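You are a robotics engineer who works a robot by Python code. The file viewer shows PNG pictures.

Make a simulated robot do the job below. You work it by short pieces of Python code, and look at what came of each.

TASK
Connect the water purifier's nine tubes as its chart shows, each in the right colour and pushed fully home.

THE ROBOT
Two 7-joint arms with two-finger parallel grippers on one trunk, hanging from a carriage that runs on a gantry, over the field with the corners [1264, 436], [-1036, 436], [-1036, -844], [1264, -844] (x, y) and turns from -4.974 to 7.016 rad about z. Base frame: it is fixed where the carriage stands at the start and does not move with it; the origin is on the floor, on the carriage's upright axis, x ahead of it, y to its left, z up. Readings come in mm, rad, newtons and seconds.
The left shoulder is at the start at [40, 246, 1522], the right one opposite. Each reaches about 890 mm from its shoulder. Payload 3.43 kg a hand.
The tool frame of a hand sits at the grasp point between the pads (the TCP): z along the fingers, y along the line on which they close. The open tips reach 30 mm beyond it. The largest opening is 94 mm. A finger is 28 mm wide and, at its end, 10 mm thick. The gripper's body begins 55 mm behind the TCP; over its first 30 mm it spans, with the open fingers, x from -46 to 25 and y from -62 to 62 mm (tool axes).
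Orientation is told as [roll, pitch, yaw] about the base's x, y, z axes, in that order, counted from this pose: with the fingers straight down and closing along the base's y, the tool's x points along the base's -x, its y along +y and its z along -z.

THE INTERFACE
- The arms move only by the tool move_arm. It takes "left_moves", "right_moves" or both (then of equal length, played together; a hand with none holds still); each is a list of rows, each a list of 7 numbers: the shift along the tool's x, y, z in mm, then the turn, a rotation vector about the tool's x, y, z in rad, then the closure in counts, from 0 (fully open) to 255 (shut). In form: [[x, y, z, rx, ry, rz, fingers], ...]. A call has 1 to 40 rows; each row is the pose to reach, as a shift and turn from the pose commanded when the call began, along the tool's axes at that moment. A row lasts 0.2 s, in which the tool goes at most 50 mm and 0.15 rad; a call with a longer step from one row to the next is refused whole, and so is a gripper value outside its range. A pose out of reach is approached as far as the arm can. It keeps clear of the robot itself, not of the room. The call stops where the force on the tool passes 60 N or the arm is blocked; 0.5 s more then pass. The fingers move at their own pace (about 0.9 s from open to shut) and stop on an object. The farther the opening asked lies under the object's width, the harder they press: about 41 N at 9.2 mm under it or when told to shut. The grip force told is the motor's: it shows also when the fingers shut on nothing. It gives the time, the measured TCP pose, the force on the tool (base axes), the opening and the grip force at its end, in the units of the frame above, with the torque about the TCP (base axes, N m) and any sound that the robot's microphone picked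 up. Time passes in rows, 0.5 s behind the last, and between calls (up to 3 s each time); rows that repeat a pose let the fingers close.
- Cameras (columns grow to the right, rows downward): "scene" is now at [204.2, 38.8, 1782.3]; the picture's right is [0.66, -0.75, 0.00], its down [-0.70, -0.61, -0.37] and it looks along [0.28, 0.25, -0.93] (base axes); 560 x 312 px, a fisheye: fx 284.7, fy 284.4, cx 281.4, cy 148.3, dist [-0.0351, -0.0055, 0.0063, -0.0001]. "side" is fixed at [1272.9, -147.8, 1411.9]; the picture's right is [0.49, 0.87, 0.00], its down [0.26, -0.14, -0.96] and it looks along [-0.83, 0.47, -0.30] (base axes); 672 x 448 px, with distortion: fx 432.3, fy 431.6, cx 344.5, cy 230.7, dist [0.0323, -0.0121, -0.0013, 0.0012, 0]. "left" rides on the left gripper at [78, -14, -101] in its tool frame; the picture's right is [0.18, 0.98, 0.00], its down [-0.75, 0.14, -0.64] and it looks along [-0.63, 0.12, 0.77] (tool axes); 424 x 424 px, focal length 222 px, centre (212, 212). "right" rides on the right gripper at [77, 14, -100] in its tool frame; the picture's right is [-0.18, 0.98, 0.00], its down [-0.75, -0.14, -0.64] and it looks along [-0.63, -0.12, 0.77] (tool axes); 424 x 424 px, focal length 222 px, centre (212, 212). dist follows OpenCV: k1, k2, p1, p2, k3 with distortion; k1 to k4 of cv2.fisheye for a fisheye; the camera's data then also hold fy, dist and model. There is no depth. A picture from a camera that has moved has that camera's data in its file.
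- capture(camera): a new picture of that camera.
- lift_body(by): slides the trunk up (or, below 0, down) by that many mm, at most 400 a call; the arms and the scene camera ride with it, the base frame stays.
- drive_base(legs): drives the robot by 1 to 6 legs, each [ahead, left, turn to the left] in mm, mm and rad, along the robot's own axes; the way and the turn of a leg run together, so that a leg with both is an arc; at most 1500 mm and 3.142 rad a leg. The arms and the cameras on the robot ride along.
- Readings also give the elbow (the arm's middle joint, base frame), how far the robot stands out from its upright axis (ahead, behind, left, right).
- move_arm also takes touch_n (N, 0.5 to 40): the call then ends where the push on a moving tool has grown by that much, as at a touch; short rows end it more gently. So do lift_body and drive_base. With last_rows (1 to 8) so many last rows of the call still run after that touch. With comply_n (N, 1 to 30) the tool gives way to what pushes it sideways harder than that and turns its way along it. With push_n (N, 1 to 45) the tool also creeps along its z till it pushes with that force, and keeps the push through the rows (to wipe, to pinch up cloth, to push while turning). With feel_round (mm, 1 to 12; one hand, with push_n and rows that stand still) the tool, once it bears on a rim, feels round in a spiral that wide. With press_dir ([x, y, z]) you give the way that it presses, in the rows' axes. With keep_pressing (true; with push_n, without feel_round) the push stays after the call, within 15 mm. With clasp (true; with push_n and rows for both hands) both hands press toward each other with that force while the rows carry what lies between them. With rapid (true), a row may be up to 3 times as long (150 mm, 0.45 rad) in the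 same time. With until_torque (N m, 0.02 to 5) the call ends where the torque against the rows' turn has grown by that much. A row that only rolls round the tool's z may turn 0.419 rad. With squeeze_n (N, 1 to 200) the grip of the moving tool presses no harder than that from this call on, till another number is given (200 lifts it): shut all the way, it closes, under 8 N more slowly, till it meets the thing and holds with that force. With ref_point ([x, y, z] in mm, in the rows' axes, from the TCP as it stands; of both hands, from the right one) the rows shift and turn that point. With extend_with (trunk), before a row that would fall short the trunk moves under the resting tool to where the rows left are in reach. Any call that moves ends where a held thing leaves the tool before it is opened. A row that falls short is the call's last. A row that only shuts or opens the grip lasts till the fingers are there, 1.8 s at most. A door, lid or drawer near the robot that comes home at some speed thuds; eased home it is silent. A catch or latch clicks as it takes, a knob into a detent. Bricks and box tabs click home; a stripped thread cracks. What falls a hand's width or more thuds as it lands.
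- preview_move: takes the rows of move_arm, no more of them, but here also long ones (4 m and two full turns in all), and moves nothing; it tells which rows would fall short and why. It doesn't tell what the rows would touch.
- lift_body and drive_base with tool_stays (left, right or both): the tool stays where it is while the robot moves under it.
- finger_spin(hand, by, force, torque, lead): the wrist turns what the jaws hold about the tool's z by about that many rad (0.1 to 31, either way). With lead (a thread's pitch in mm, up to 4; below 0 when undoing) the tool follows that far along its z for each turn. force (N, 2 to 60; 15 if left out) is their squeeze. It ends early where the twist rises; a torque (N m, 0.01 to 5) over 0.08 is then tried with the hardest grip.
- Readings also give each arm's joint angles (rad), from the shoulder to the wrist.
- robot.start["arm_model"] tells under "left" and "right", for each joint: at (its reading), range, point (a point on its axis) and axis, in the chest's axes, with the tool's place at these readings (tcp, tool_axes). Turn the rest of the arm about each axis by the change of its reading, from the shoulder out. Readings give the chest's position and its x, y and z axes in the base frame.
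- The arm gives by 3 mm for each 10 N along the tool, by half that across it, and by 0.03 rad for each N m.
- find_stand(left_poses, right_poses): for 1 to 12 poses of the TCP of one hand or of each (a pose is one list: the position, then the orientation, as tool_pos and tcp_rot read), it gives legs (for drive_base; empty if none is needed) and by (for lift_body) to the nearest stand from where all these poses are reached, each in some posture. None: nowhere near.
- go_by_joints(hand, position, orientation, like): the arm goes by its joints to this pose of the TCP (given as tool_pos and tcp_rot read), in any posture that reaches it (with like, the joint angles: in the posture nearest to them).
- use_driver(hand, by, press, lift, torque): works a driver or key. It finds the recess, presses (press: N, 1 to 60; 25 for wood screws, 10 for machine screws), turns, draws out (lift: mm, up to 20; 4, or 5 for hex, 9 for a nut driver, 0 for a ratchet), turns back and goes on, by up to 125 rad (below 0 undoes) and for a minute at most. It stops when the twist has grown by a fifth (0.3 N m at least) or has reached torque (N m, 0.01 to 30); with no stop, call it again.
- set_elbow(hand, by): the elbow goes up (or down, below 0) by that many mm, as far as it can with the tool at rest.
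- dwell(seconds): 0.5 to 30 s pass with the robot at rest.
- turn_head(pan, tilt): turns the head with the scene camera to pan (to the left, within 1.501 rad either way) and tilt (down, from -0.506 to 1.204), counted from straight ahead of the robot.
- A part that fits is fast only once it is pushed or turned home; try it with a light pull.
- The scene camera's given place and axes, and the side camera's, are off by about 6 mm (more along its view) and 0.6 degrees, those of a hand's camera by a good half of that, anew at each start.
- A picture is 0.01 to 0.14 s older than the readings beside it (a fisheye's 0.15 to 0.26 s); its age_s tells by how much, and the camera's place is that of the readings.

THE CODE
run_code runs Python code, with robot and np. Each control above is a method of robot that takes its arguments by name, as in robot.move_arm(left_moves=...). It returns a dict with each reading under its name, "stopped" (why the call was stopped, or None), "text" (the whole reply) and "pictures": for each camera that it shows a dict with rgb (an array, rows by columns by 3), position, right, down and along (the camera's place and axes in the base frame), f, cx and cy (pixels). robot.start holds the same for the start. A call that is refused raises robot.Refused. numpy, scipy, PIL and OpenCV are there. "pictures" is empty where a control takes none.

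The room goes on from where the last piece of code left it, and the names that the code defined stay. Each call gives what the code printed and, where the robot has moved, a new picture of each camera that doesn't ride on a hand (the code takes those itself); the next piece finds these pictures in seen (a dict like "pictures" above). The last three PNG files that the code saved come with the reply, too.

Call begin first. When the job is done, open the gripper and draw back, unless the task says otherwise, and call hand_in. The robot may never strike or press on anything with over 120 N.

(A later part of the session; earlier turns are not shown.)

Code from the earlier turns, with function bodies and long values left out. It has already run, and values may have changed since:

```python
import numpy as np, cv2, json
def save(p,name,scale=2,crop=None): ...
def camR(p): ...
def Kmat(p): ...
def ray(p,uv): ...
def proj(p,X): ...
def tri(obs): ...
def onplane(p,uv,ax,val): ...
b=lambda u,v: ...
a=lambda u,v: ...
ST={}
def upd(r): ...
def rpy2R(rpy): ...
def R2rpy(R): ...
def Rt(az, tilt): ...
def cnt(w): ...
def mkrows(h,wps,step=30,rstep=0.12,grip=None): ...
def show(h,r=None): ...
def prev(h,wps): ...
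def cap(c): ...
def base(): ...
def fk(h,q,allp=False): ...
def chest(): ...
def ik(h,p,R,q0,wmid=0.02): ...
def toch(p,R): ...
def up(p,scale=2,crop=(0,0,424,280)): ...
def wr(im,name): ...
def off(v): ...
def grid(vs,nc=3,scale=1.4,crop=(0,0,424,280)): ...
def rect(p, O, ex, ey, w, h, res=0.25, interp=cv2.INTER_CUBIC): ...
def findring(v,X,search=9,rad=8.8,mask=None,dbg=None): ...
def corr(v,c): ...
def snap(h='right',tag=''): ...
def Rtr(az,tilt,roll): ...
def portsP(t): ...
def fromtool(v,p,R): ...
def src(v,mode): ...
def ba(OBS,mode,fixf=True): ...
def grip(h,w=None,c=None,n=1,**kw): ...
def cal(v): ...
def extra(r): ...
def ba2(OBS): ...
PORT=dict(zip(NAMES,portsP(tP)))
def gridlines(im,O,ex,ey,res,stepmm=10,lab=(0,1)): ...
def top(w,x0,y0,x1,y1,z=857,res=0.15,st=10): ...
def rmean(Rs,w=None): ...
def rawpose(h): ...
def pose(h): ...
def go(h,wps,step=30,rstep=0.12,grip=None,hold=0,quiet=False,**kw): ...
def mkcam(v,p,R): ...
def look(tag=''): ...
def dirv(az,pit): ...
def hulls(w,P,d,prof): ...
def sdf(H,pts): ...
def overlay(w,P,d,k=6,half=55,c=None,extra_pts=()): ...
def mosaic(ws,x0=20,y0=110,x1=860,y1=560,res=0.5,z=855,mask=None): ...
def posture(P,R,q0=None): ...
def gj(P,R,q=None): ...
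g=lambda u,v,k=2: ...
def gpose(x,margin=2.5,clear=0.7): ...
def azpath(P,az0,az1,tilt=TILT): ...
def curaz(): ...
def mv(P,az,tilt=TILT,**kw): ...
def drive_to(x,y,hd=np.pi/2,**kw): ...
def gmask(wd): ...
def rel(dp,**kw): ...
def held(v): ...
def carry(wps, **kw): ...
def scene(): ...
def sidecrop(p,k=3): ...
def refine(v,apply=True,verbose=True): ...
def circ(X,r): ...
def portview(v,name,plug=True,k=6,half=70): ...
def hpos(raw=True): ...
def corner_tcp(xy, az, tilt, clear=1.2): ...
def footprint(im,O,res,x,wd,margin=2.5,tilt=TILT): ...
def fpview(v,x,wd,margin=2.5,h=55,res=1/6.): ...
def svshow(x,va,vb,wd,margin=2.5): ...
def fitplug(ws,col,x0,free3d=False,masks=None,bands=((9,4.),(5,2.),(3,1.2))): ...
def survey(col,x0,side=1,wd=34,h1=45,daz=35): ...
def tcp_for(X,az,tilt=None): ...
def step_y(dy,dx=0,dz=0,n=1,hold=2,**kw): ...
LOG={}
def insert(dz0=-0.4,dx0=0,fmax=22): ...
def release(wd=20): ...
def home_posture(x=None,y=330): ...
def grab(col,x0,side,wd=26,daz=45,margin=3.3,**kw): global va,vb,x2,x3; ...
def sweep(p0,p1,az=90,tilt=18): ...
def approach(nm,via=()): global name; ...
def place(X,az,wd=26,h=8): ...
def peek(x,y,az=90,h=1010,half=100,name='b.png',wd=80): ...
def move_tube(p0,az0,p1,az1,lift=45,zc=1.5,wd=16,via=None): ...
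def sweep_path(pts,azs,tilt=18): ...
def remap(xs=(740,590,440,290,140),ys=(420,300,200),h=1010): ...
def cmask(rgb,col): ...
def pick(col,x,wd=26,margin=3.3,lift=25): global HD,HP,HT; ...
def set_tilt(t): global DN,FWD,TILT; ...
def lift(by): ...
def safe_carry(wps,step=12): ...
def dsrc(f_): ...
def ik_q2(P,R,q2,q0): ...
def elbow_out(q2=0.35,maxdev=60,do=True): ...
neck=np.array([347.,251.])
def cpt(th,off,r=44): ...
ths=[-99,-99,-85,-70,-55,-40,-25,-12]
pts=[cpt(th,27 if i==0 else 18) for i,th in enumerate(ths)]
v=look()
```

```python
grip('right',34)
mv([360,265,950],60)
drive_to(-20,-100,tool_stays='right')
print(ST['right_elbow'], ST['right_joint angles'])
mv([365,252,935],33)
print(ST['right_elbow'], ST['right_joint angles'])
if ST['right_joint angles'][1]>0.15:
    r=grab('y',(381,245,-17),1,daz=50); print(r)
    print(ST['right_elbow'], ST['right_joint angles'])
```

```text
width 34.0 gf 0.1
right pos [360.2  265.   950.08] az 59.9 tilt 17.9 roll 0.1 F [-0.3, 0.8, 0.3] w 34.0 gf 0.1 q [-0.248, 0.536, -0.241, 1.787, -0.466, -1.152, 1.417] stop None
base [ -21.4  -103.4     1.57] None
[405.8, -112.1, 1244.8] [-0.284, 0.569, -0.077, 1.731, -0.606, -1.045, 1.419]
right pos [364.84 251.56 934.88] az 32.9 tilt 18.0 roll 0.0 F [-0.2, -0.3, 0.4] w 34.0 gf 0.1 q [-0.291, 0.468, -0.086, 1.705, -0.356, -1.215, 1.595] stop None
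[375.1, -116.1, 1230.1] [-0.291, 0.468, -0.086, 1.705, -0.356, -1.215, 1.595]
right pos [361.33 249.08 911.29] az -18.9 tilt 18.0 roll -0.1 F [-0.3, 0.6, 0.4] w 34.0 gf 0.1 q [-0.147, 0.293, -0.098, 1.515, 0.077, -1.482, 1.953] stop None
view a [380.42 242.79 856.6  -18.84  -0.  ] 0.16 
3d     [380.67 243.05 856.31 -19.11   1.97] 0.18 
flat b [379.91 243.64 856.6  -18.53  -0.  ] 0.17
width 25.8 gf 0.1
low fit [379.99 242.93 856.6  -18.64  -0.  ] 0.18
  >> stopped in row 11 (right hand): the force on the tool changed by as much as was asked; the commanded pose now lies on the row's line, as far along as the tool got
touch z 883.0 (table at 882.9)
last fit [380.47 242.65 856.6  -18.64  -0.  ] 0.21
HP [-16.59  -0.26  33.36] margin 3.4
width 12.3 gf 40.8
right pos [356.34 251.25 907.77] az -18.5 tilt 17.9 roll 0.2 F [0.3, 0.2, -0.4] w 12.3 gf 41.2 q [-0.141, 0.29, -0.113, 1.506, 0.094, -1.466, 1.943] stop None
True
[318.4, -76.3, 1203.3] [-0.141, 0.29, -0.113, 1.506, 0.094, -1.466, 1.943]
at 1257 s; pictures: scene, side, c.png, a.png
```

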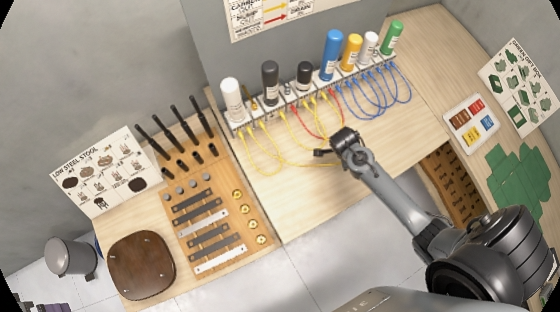

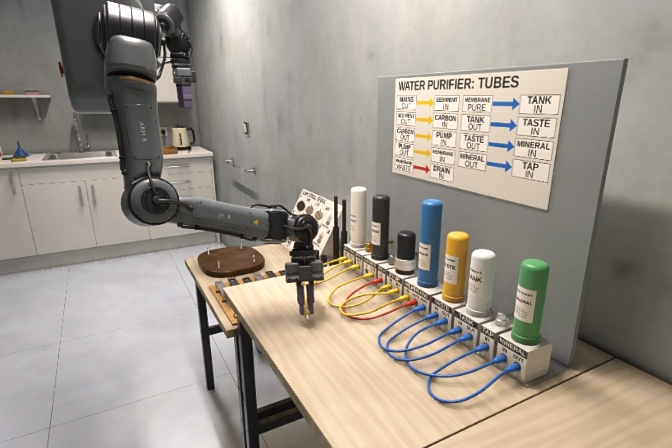

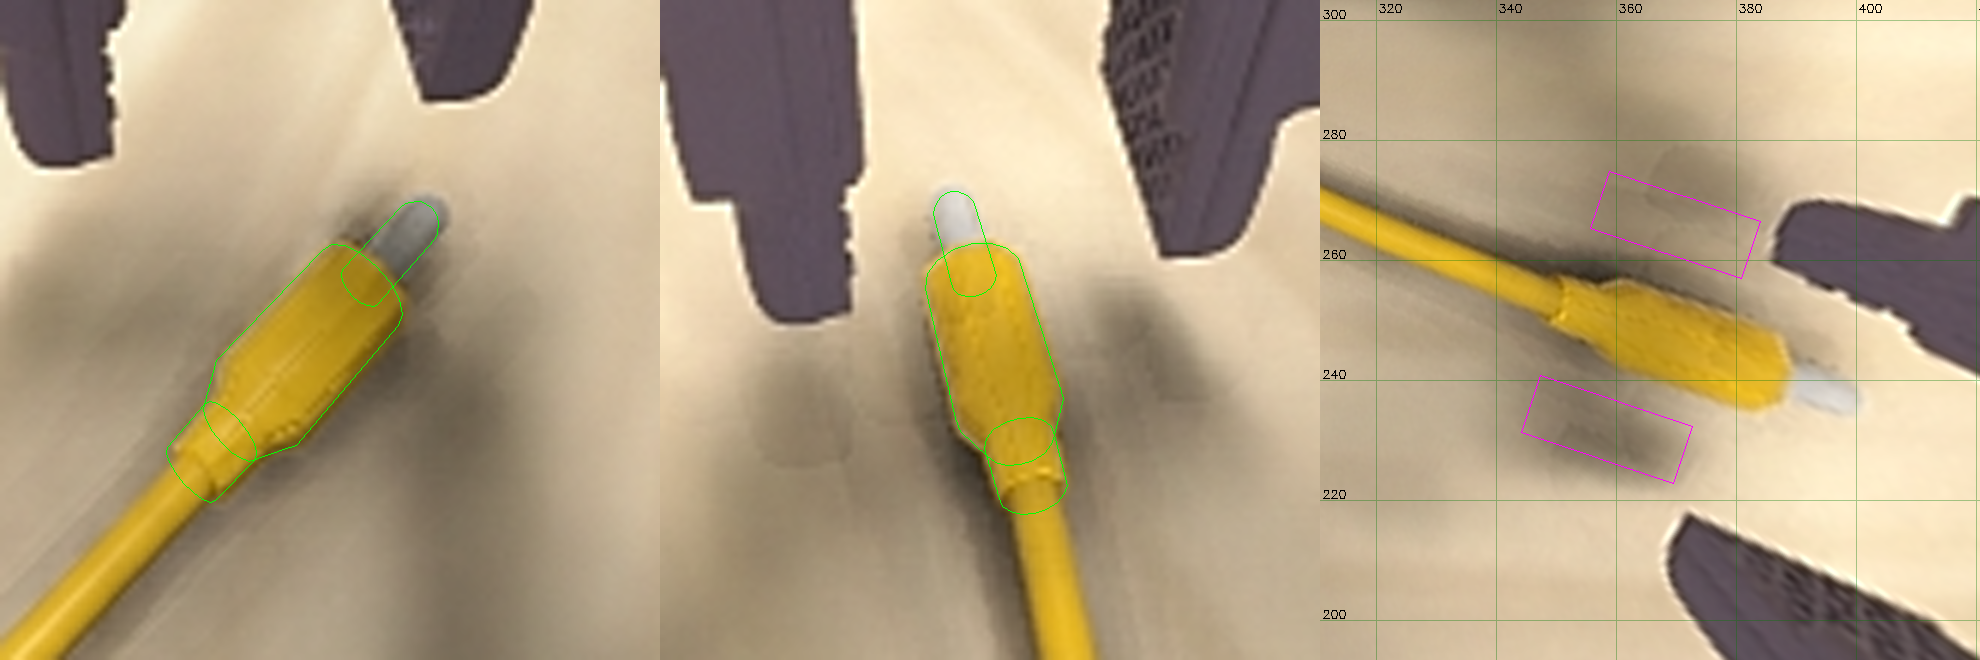

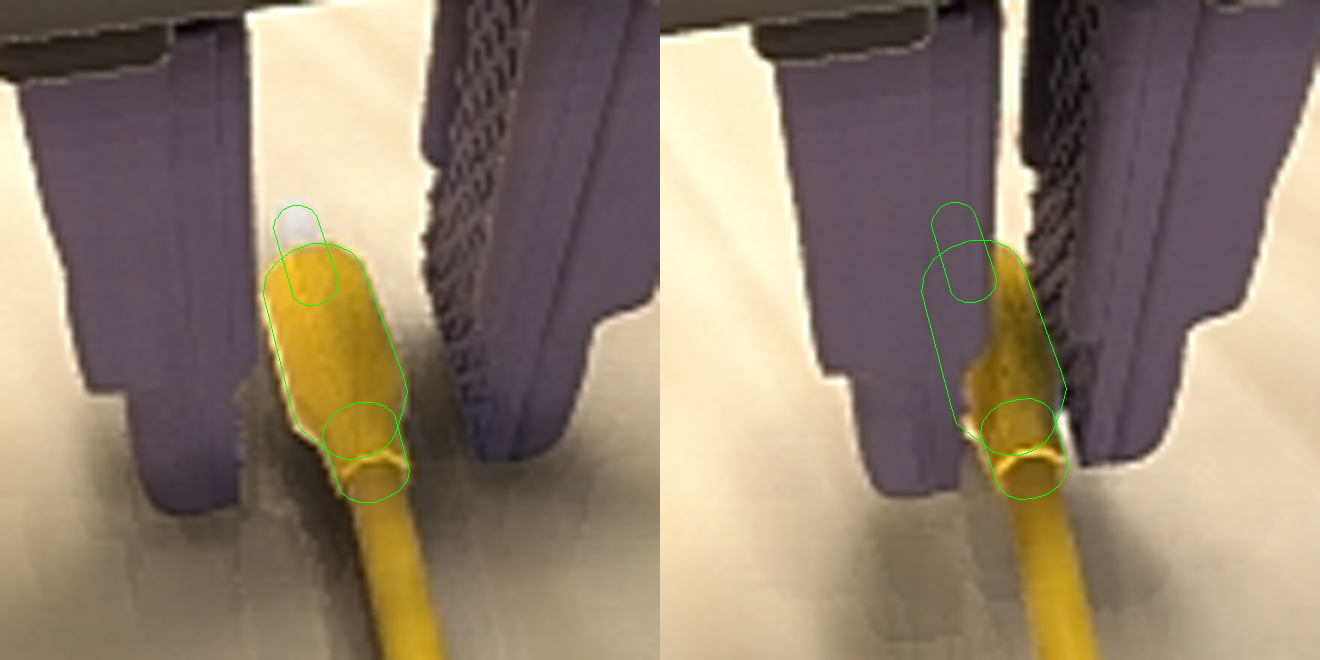

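```python
ok=safe_carry([(np.array([375,290,915.]),10),(np.array([345,350,935.]),42)],step=12)
drive_to(-10,0,tool_stays='right'); print(ST['right_elbow'], ST['right_joint angles'])
if ok: ok=safe_carry([(np.array([290,410,935.]),70),(np.array([240,450,925.]),85),(np.array([213,475,912.]),90)],step=12)
if ok: approach('CAR_IN')
print(ST['right_elbow'], ST['right_joint angles'])
```

```text
right pos [349.83 284.96 941.68] az 10.0 tilt 18.1 roll -0.0 F [-0.7, 0.2, -0.5] w 12.3 gf 41.5 q [-0.143, 0.36, -0.134, 1.614, -0.098, -1.419, 1.688] stop None
right pos [325.89 332.69 961.72] az 42.1 tilt 17.9 roll 0.1 F [0.1, -0.5, -0.5] w 12.3 gf 40.4 q [-0.077, 0.384, -0.124, 1.621, -0.393, -1.297, 1.422] stop None
base [-12.     2.1    1.58] None
[392.7, -36.5, 1236.1] [-0.377, 0.487, -0.15, 1.887, -0.319, -1.267, 1.517]
right pos [281.17 385.69 960.72] az 69.9 tilt 18.0 roll -0.0 F [0.0, 0.0, -0.1] w 12.3 gf 40.8 q [-0.204, 0.504, -0.251, 1.789, -0.511, -1.155, 1.283] stop None
right pos [238.   423.85 951.72] az 85.0 tilt 18.1 roll -0.0 F [-0.3, 0.9, 0.9] w 12.3 gf 41.0 q [-0.045, 0.49, -0.38, 1.674, -0.576, -1.086, 1.152] stop None
right pos [213.12 449.07 938.88] az 89.9 tilt 17.9 roll -0.0 F [0.2, -0.1, -0.3] w 12.3 gf 40.5 q [0.059, 0.443, -0.45, 1.555, -0.567, -1.054, 1.077] stop None
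right pos [210.12 477.3  912.88] az 90.1 tilt 18.0 roll 0.0 F [-1.4, -0.6, 0.3] w 12.3 gf 41.3 q [0.152, 0.41, -0.517, 1.382, -0.482, -0.97, 1.005] stop None
rings [] shift [0. 0. 0.]
plug-port [ -0.73 -23.47   0.2 ] [-0.  1.  0.]
[354.0, 117.8, 1216.9] [0.152, 0.41, -0.517, 1.382, -0.482, -0.97, 1.005]
at 1270 s; pictures: scene, side, b.png
```

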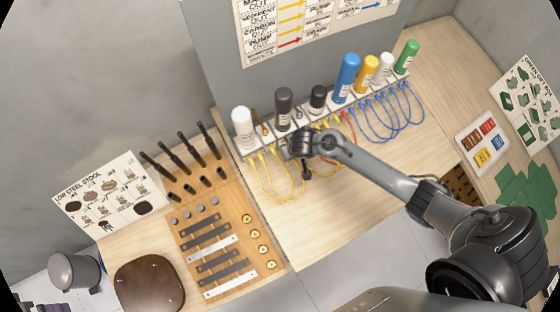

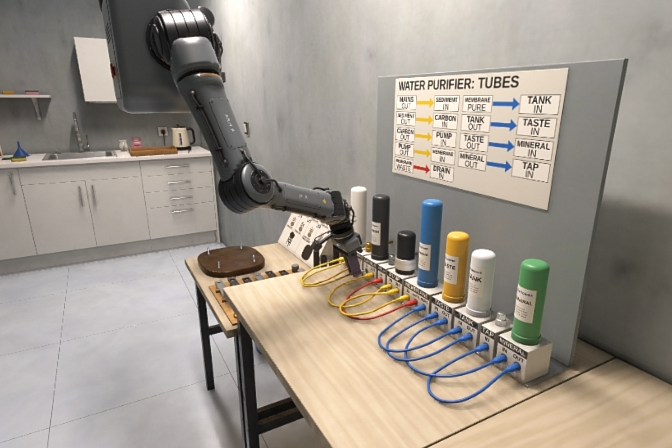

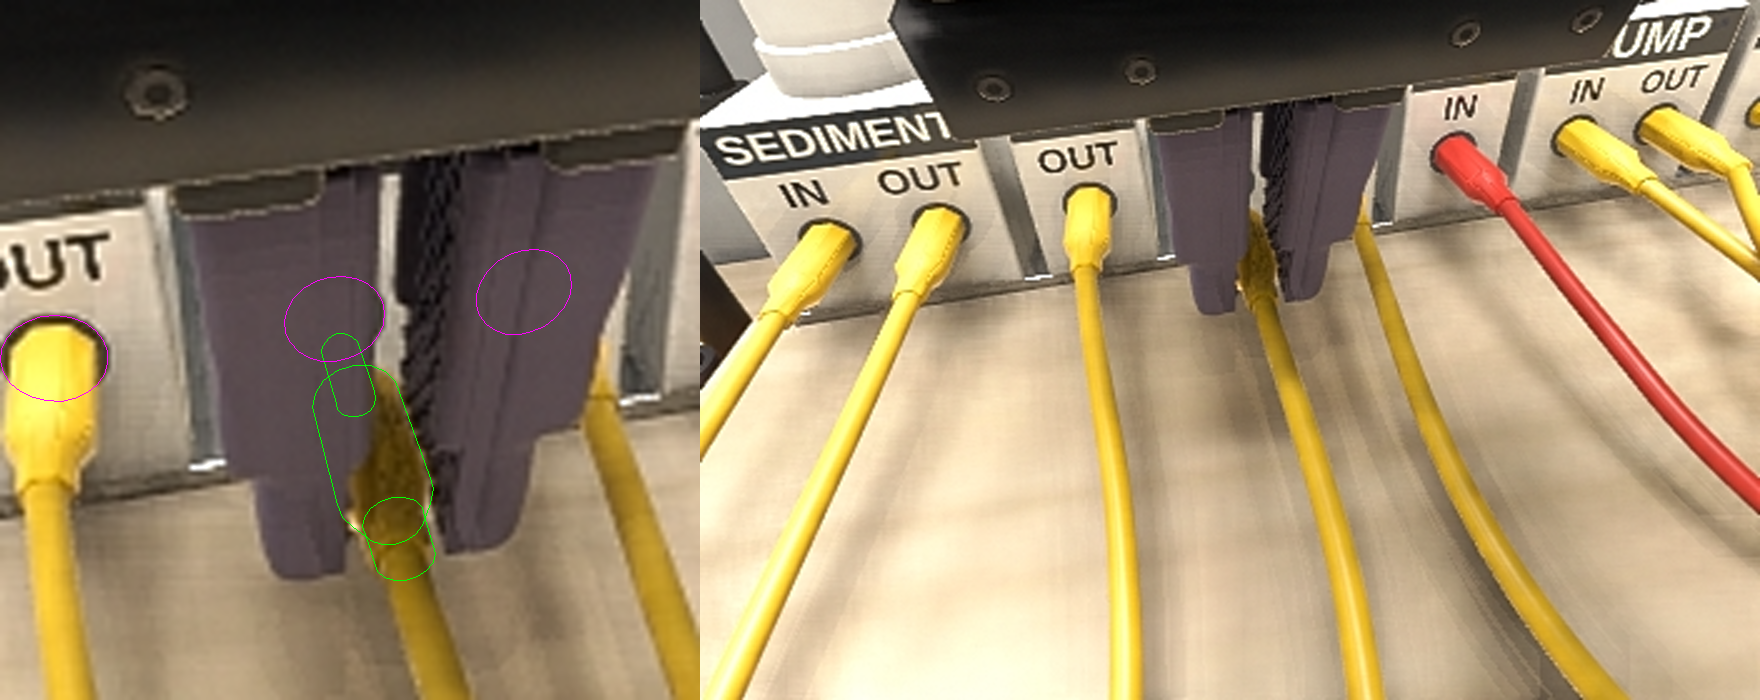

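```python
ok=insert(-0.3)
print(ok)
if ok: release(18)
print(ST['right_elbow'], ST['right_joint angles'])
print(LOG)
```

```text
rel [  1.  -18.5  -0.4] F [0.1, 0.1, -0.4] Tx 0.01 w 12.3
  rel [ -1.1 -14.8  -0. ] F [-0.3, 0.1, -0.2] Tx -0.03 w 12.3
  rel [  0.6 -12.4  -1.5] F [0.1, -1.3, -2.6] Tx -0.1 w 12.3
  rel [ -1.2 -10.8  -3.1] F [-0.4, -3.0, -0.2] Tx -0.13 w 12.3
  rel [-0.8 -7.6 -1.8] F [0.1, -2.2, -1.7] Tx -0.12 w 12.3
  rel [-0.9 -6.3 -1.9] F [-1.9, -2.8, -2.2] Tx -0.11 w 12.3
  rel [-0.6 -5.8 -1.2] F [-1.3, -6.3, 0.0] Tx -0.1 w 12.3
  rel [ 0.2 -5.3 -0.8] F [-1.5, -8.6, 2.9] Tx -0.11 w 12.3
  rel [-0.1 -0.3 -1.1] F [-0.2, -9.1, 4.3] Tx -0.08 w 12.3
  rel [ 0.8  0.8 -2. ] F [-1.3, -8.9, 3.8] Tx -0.15 w 12.3 heard: snap
  rel [ 0.8  0.8 -2. ] F [-0.2, -12.3, 3.1] Tx -0.22 w 12.3
  rel [ 0.8  0.9 -1.9] F [0.2, -16.5, 7.9] Tx -0.23 w 12.3
  rel [ 0.9  0.8 -2. ] F [0.8, -2.7, -0.2] Tx -0.13 w 12.3
  rel [ 0.9  0.8 -2. ] F [-0.7, 0.1, -0.9] Tx -0.06 w 12.3
  rel [ 1.   0.8 -2. ] F [-0.9, 4.6, -3.5] Tx 0.01 w 12.3
  rel [ 0.9  0.8 -1.9] F [-0.8, 0.1, 0.4] Tx -0.03 w 12.3
SNAP; depth 0.9; pull 4.6 N moved 0.1
True
width 17.7 gf 0.0
[355.4, 109.5, 1214.0] [0.117, 0.396, -0.38, 1.541, -0.672, -1.107, 1.094]
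{'MAINS': {'depth': np.float64(0.3351207032538923), 'pull': np.float64(6.3), 'moved': np.float64(-0.05019357348771791)}, 'MIN_OUT': {'depth': np.float64(1.7677342798472182), 'pull': np.float64(6.5), 'moved': np.float64(0.03565081470117093)}, 'TAP': {'depth': np.float64(1.777362166353214), 'pull': np.float64(5.5), 'moved': np.float64(-0.04018074211126077)}, 'DRAIN': {'depth': np.float64(1.1652849664027372), 'pull': np.float64(5.4), 'moved': np.float64(0.006727113784108951)}, 'MEM_WASTE': {'depth': np.float64(1.3181662910869818), 'pull': np.float64(6.8), 'moved': np.float64(0.03348523906947776)}, 'TASTE_OUT': {'depth': np.float64(1.733176078047336), 'pull': np.float64(6.5), 'moved': np.float64(-0.2940840756735952)}, 'MIN_IN': {'depth': np.float64(1.4685684850688858), 'pull': np.float64(6.1), 'moved': np.float64(-0.09344248948764289)}, 'CAR_OUT': {'depth': np.float64(-0.3534563314087791), 'pull': np.float64(7.7), 'moved': np.float64(-0.5670313116665966)}, 'PUMP_IN': {'depth': np.float64(-0.8320376861896648), 'pull': np.float64(7.2), 'moved': np.float64(-0.11413186870777281)}, 'MEM_IN': {'depth': np.float64(0.5871564023049132), 'pull': np.float64(4.4), 'moved': np.float64(-0.14620053993223792)}, 'PUMP_OUT': {'depth': np.float64(0.9073104991126684), 'pull': np.float64(3.9), 'moved': np.float64(0.033144388874347896)}, 'TANK_OUT': {'depth': np.float64(-1.1816941788937356), 'pull': np.float64(5.5), 'moved': np.float64(0.03252451962248415)}, 'TASTE_IN': {'depth': np.float64(1.2064420957675566), 'pull': np.float64(7.0), 'moved': np.float64(-0.10018736606423317)}, 'TANK_IN': {'depth': np.float64(1.5046832125945002), 'pull': np.float64(3.9), 'moved': np.float64(-0.019542315895705542)}, 'MEM_PURE': {'depth': np.float64(0.12031039767919083), 'pull': np.float64(8.3), 'moved': np.float64(-0.41998559976093475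)}, 'SED_OUT': {'depth': np.float64(0.25704186583334376), 'pull': np.float64(3.7), 'moved': np.float64(-0.013996339690152126)}, 'CAR_IN': {'depth': np.float64(0.9151920849185444), 'pull': np.float64(4.6), 'moved': np.float64(0.059611192497186494)}}
at 1285 s; pictures: scene, side
```

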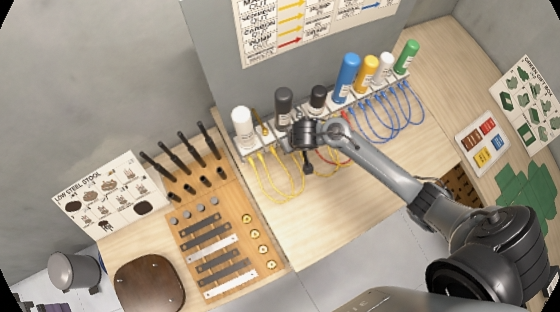

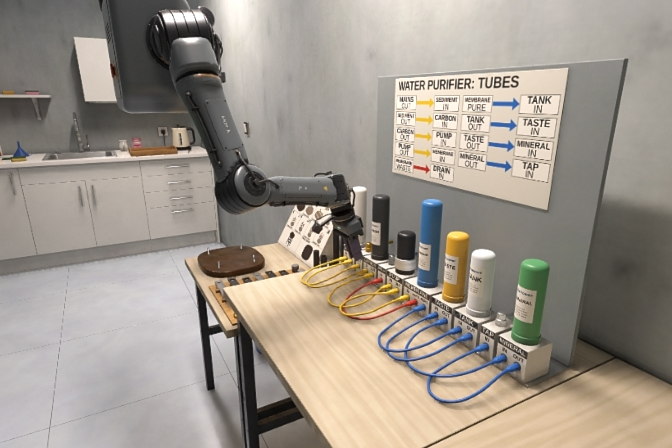

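```python
mv([211,425,985],90)
grip('right',90)
VV=[]
b0=base()
print(b0)
for x in (130,260,390,520,650,770):
    px=pose('right')[0][0]; bb=base()
    drive_to(bb[0]+x-px,0)
    v=look(); VV.append(v)
    print(pose('right')[0])
ims=[up(v,2) for v in VV]
wr(np.vstack([np.hstack(ims[0:2])]),'a.png')
wr(np.vstack([np.hstack(ims[2:4])]),'b.png')
wr(np.vstack([np.hstack(ims[4:6])]),'c.png')
```

```text
right pos [210.72 424.76 985.44] az 89.9 tilt 18.1 roll 0.0 F [-0.4, -0.1, 0.0] w 17.7 gf 0.0 q [-0.045, 0.428, -0.316, 1.759, -0.728, -1.173, 1.157] stop None
width 89.7 gf 0.1
[-12.1    2.     1.58]
base [-91.2    0.4    1.57] None
[129.78 422.5  985.46]
base [39.8  -2.4   1.57] None
[258.99 422.59 985.62]
base [167.4    1.2    1.58] None
[389.87 423.54 985.11]
base [301.2    1.4    1.58] None
[521.44 423.42 986.37]
base [426.7    0.     1.57] None
[648.98 421.21 985.06]
base [549.5   -1.8    1.58] None
[769.59 421.58 985.55]
at 1296 s; pictures: scene, side, a.png, b.png, c.png
```

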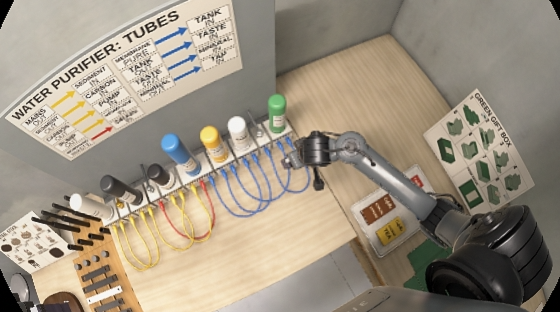

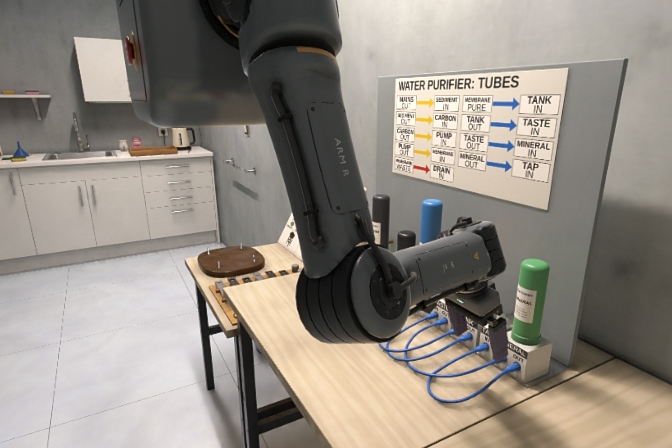

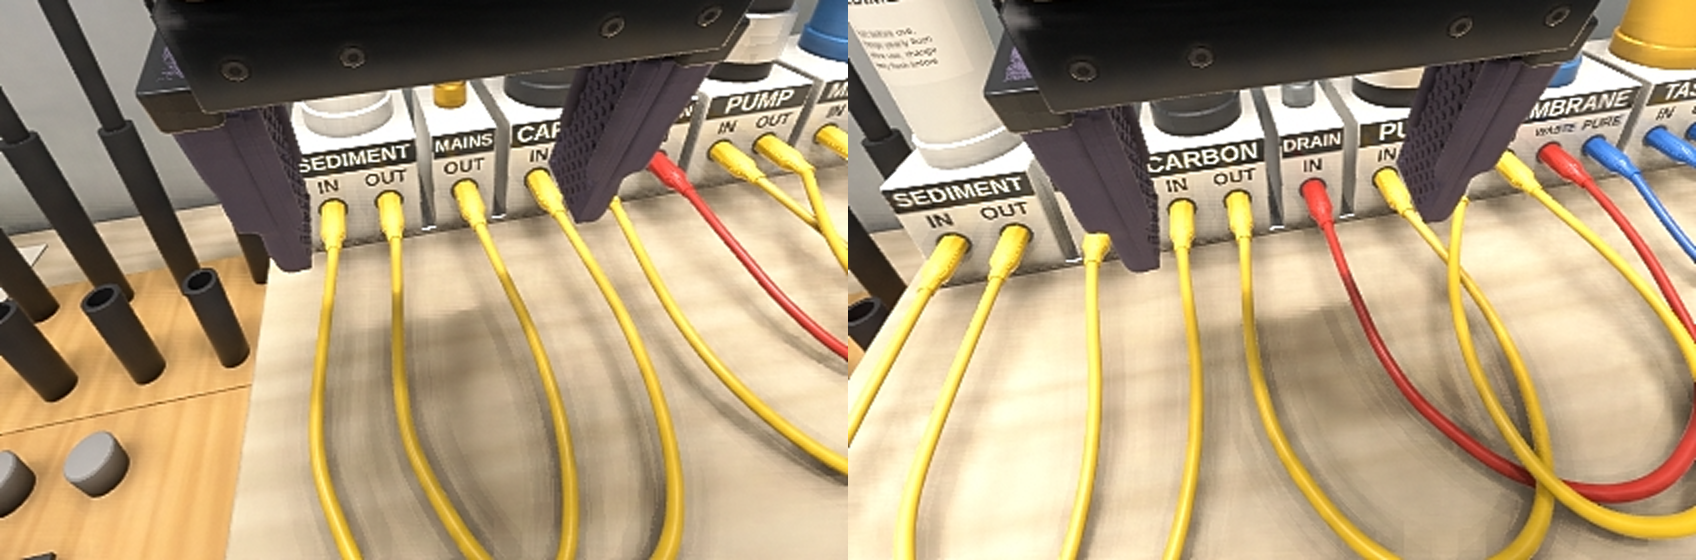

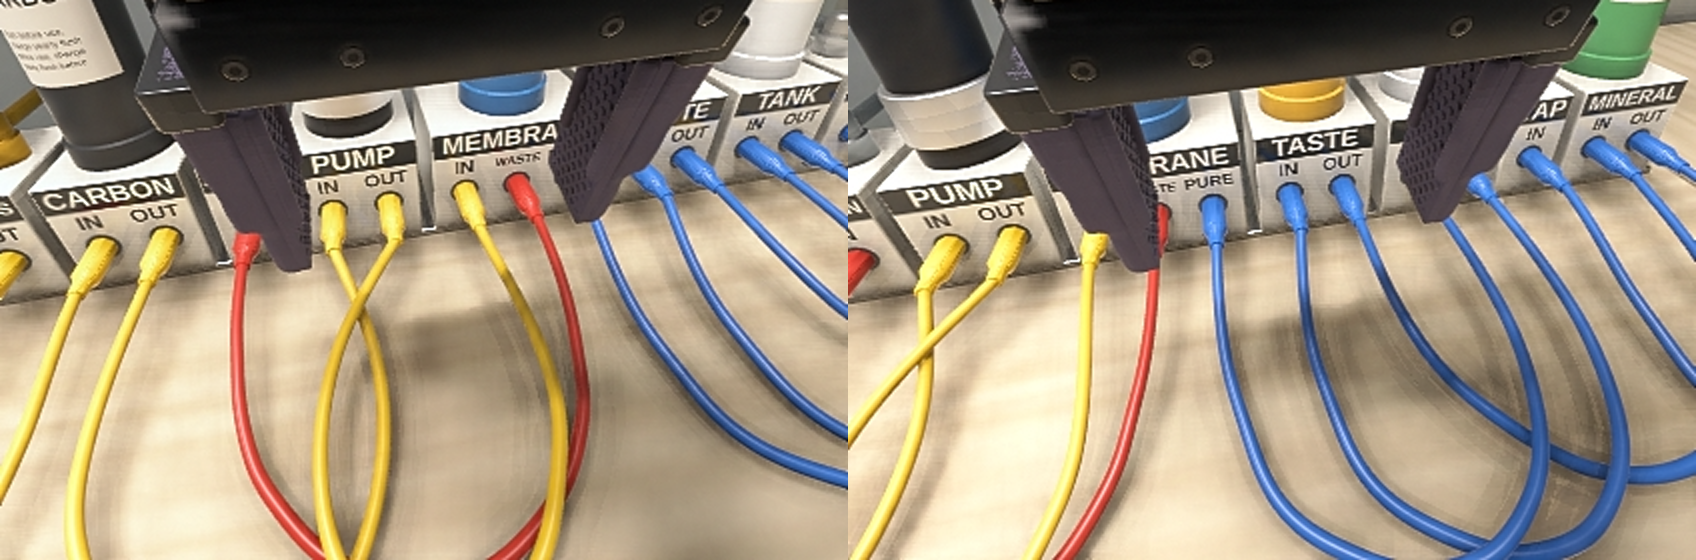

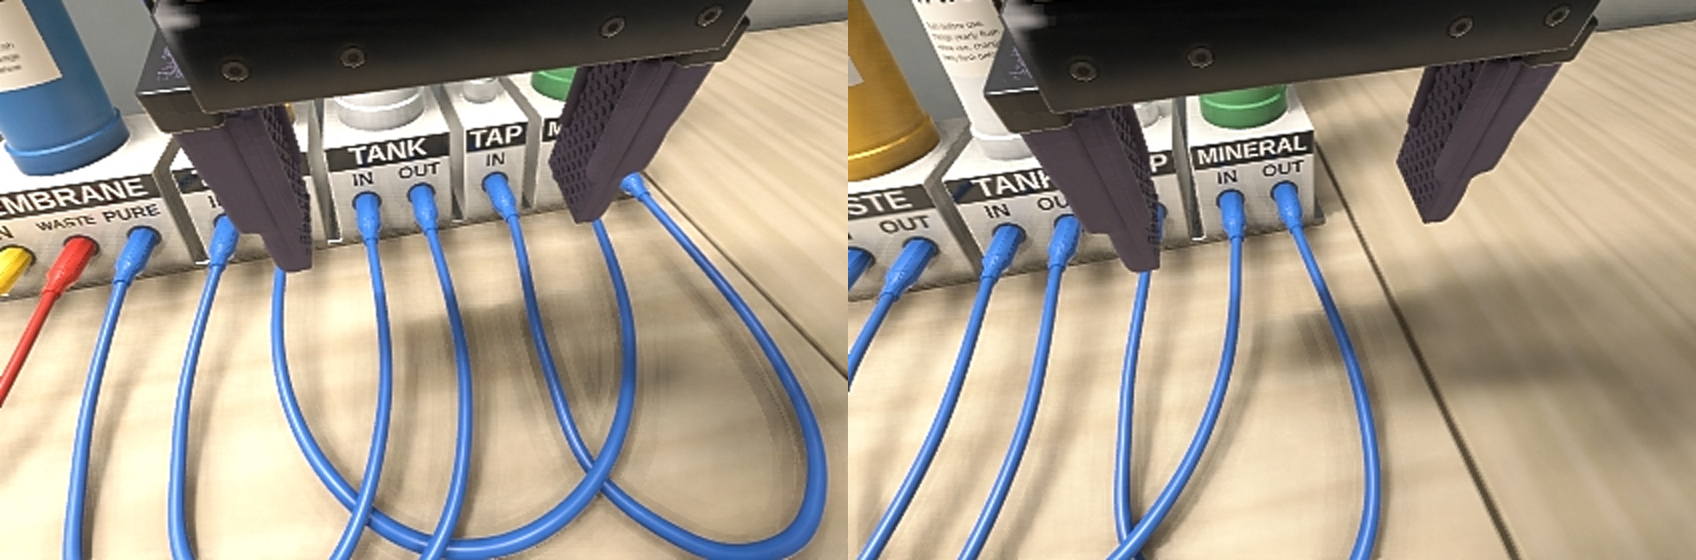

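```python
names=list(PORT.keys()); print(names)
rows=[]
tiles=[]
for nm in sorted(names,key=lambda n:PORT[n][0]):
    p=np.array(PORT[nm],float)
    xs=np.array([130,260,390,520,650,770])
    d=p[0]-xs
    # views with the port clear of the fingers
    cand=[i for i in range(6) if -50<=d[i]<=62] or [int(np.argmin(abs(d)))]
    i=min(cand,key=lambda i:abs(d[i]-5))
    if nm=='CAR_IN': i=1
    t=top(VV[i],p[0]-15,475,p[0]+15,545,886.3,0.15,10)
    t=np.ascontiguousarray(t); cv2.putText(t,nm,(2,t.shape[0]-8),cv2.FONT_HERSHEY_SIMPLEX,0.7,(0,0,0),2)
    tiles.append(t)
h=min(t.shape[0] for t in tiles); w=min(t.shape[1] for t in tiles)
tiles=[t[:h,:w] for t in tiles]
wr(np.vstack([np.hstack(tiles[:9]),np.hstack(tiles[9:])]),'a.png')
s=seen['side']['rgb']
wr(cv2.resize(s[60:220,385:580],None,fx=6,fy=6,interpolation=cv2.INTER_CUBIC),'b.png')
```

```text
['SED_IN', 'SED_OUT', 'MAINS', 'CAR_IN', 'CAR_OUT', 'DRAIN', 'PUMP_IN', 'PUMP_OUT', 'MEM_IN', 'MEM_WASTE', 'MEM_PURE', 'TASTE_IN', 'TASTE_OUT', 'TANK_IN', 'TANK_OUT', 'TAP', 'MIN_IN', 'MIN_OUT']
at 1296 s; pictures: a.png, b.png
```

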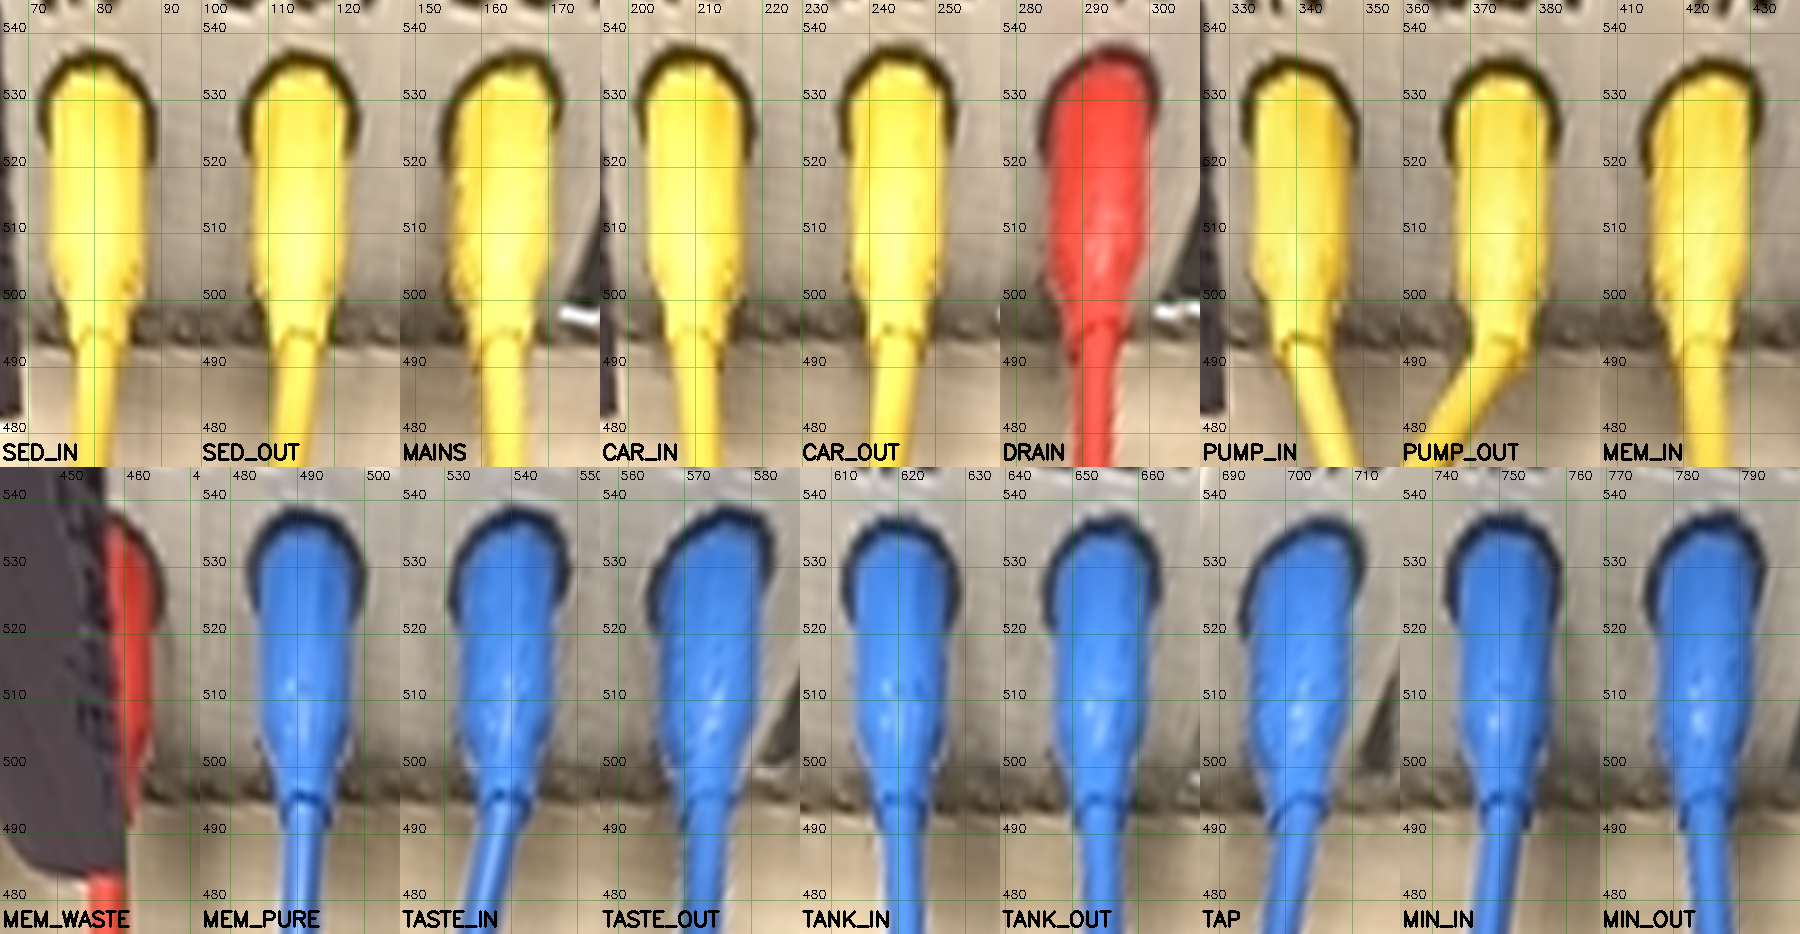

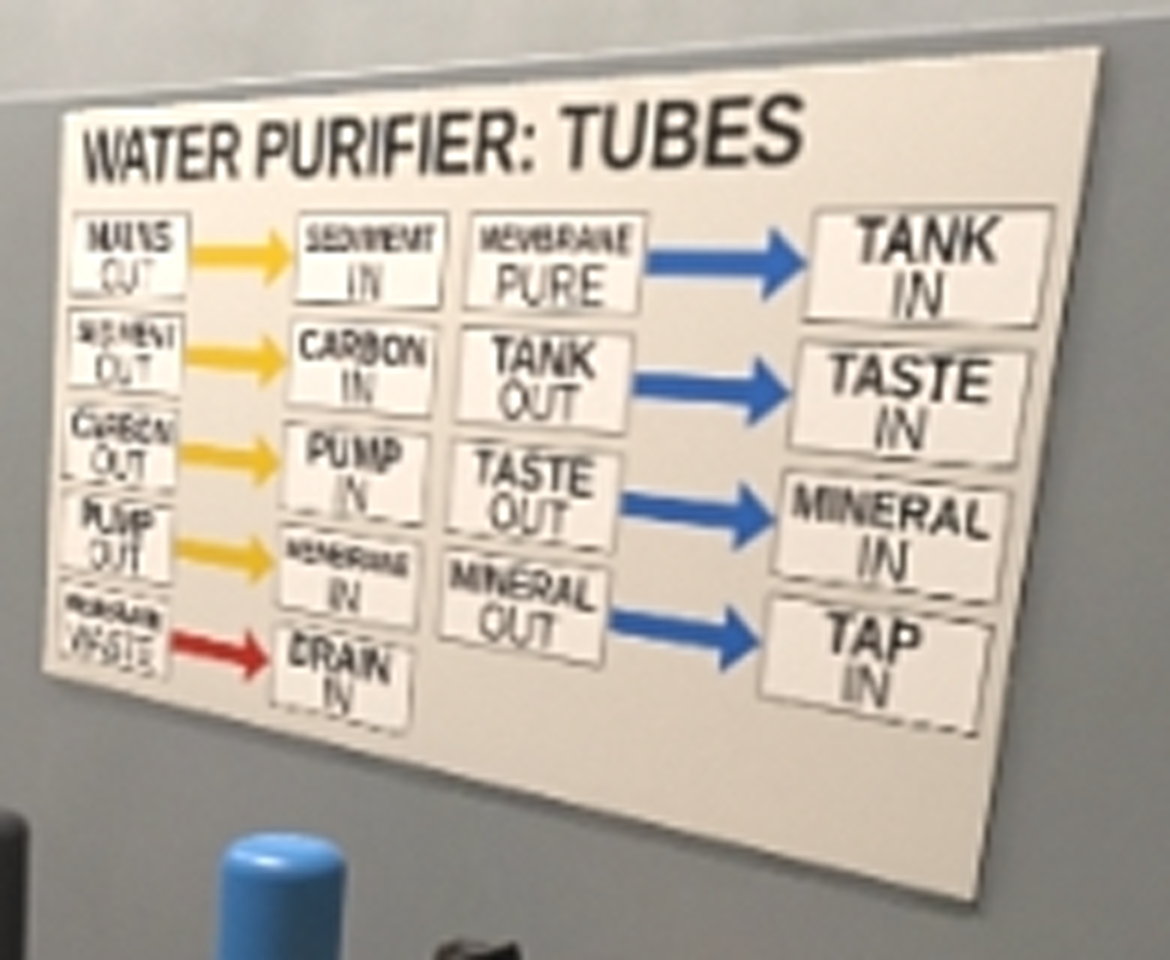

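```python
tl=[]
for nm in ('MEM_IN','MEM_WASTE'):
    p=np.array(PORT[nm],float); tl.append(top(VV[2],p[0]-15,475,p[0]+15,545,886.3,0.15,10))
h=min(t.shape[0] for t in tl)
wr(np.hstack([t[:h] for t in tl]),'a.png')
grip('right',94)
lift(90)
drive_to(400,-80)
v1=look()
drive_to(20,-80)
v2=look()
wr(np.hstack([up(v2,2),up(v1,2)]),'b.png')
drive_to(170,-420)
r=robot.dwell(seconds=2); print(r['text'])
```

```text
width 93.6 gf 0.2
right pos [ 770.3  420.4 1074.9] az 89.8 tilt 17.8 roll -0.3 F [-0.1, -0.2, 0.4] w 93.6 gf 0.1 q [-0.042, 0.426, -0.319, 1.756, -0.73, -1.18, 1.155] stop None
[-770.0, 11.0]
base [403.6  -82.5    1.57] None
base [ 16.3  -78.     1.57] None
base [ 169.   -421.7     1.57] None
time_s: 1307.8
left_tool_pos: [-261.5, -169.7, 1490.0]
left_tcp_rot: [-0.001, -0.001, 1.574]
left_ft_force: [-0.3, -1.1, 1.5]
left_mean force: [-0.03, 0.0, 0.2]
left_wrist_torque: [-0.02, -0.01, -0.01]
left_width: 93.8
left_grip_force: 0.0
left_joint angles: [0.485, 2.229, -0.312, 2.459, -1.244, 0.545, 2.286]
left_elbow: [-348.6, -449.1, 1809.7]
right_tool_pos: [390.7, 3.1, 1075.6]
right_tcp_rot: [-0.003, -0.312, 1.569]
right_ft_force: [0.2, 0.4, 0.0]
right_mean force: [0.07, -0.14, -0.13]
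right_wrist_torque: [-0.01, 0.0, 0.03]
right_width: 93.6
right_grip_force: 0.1
right_joint angles: [-0.042, 0.424, -0.318, 1.756, -0.731, -1.18, 1.157]
right_elbow: [549.2, -358.3, 1304.6]
trunk travel left (down, up): [-771.0, 10.0]
robot x, y, heading: [169.2, -422.1, 1.572]
stands out: [447.0, 100.0, 605.0, 453.0]
chest position: [170.2, -418.8, 1617.1]
chest axes: [[-0.0031, 1.0, 0.0], [-1.0, -0.0031, 0.0], [0.0, 0.0, 1.0]]
head pan, tilt: [-0.501, 1.199]
at 1308 s; pictures: scene, side, a.png, b.png
```

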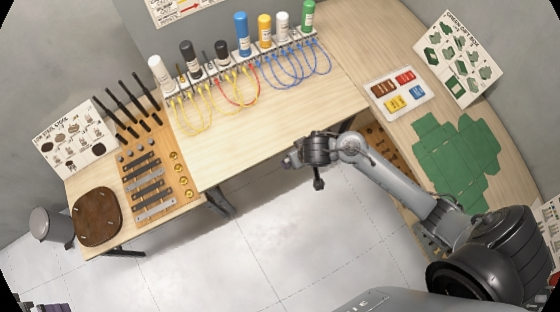

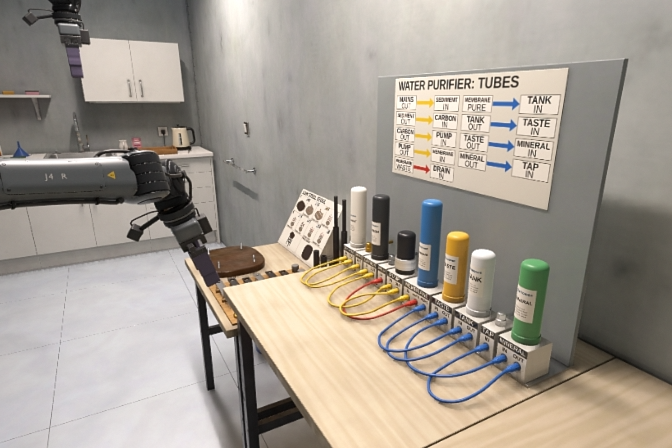

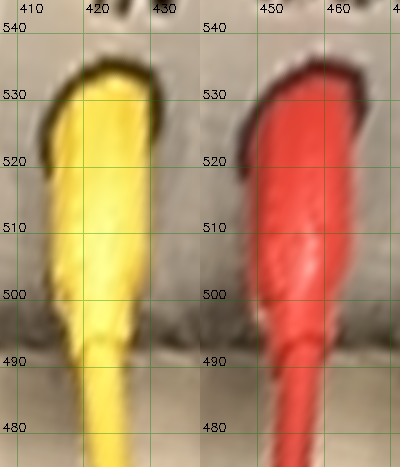

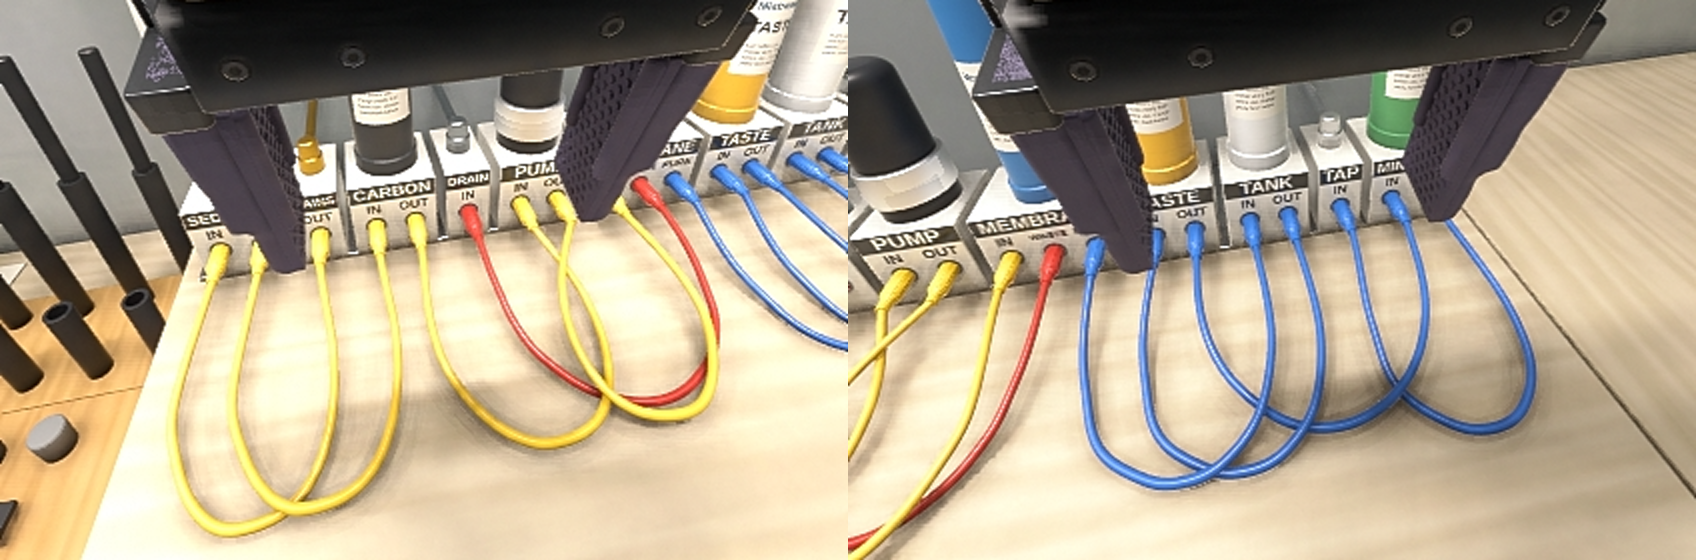

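Request:
hand_in()

```text
Handed in.
```

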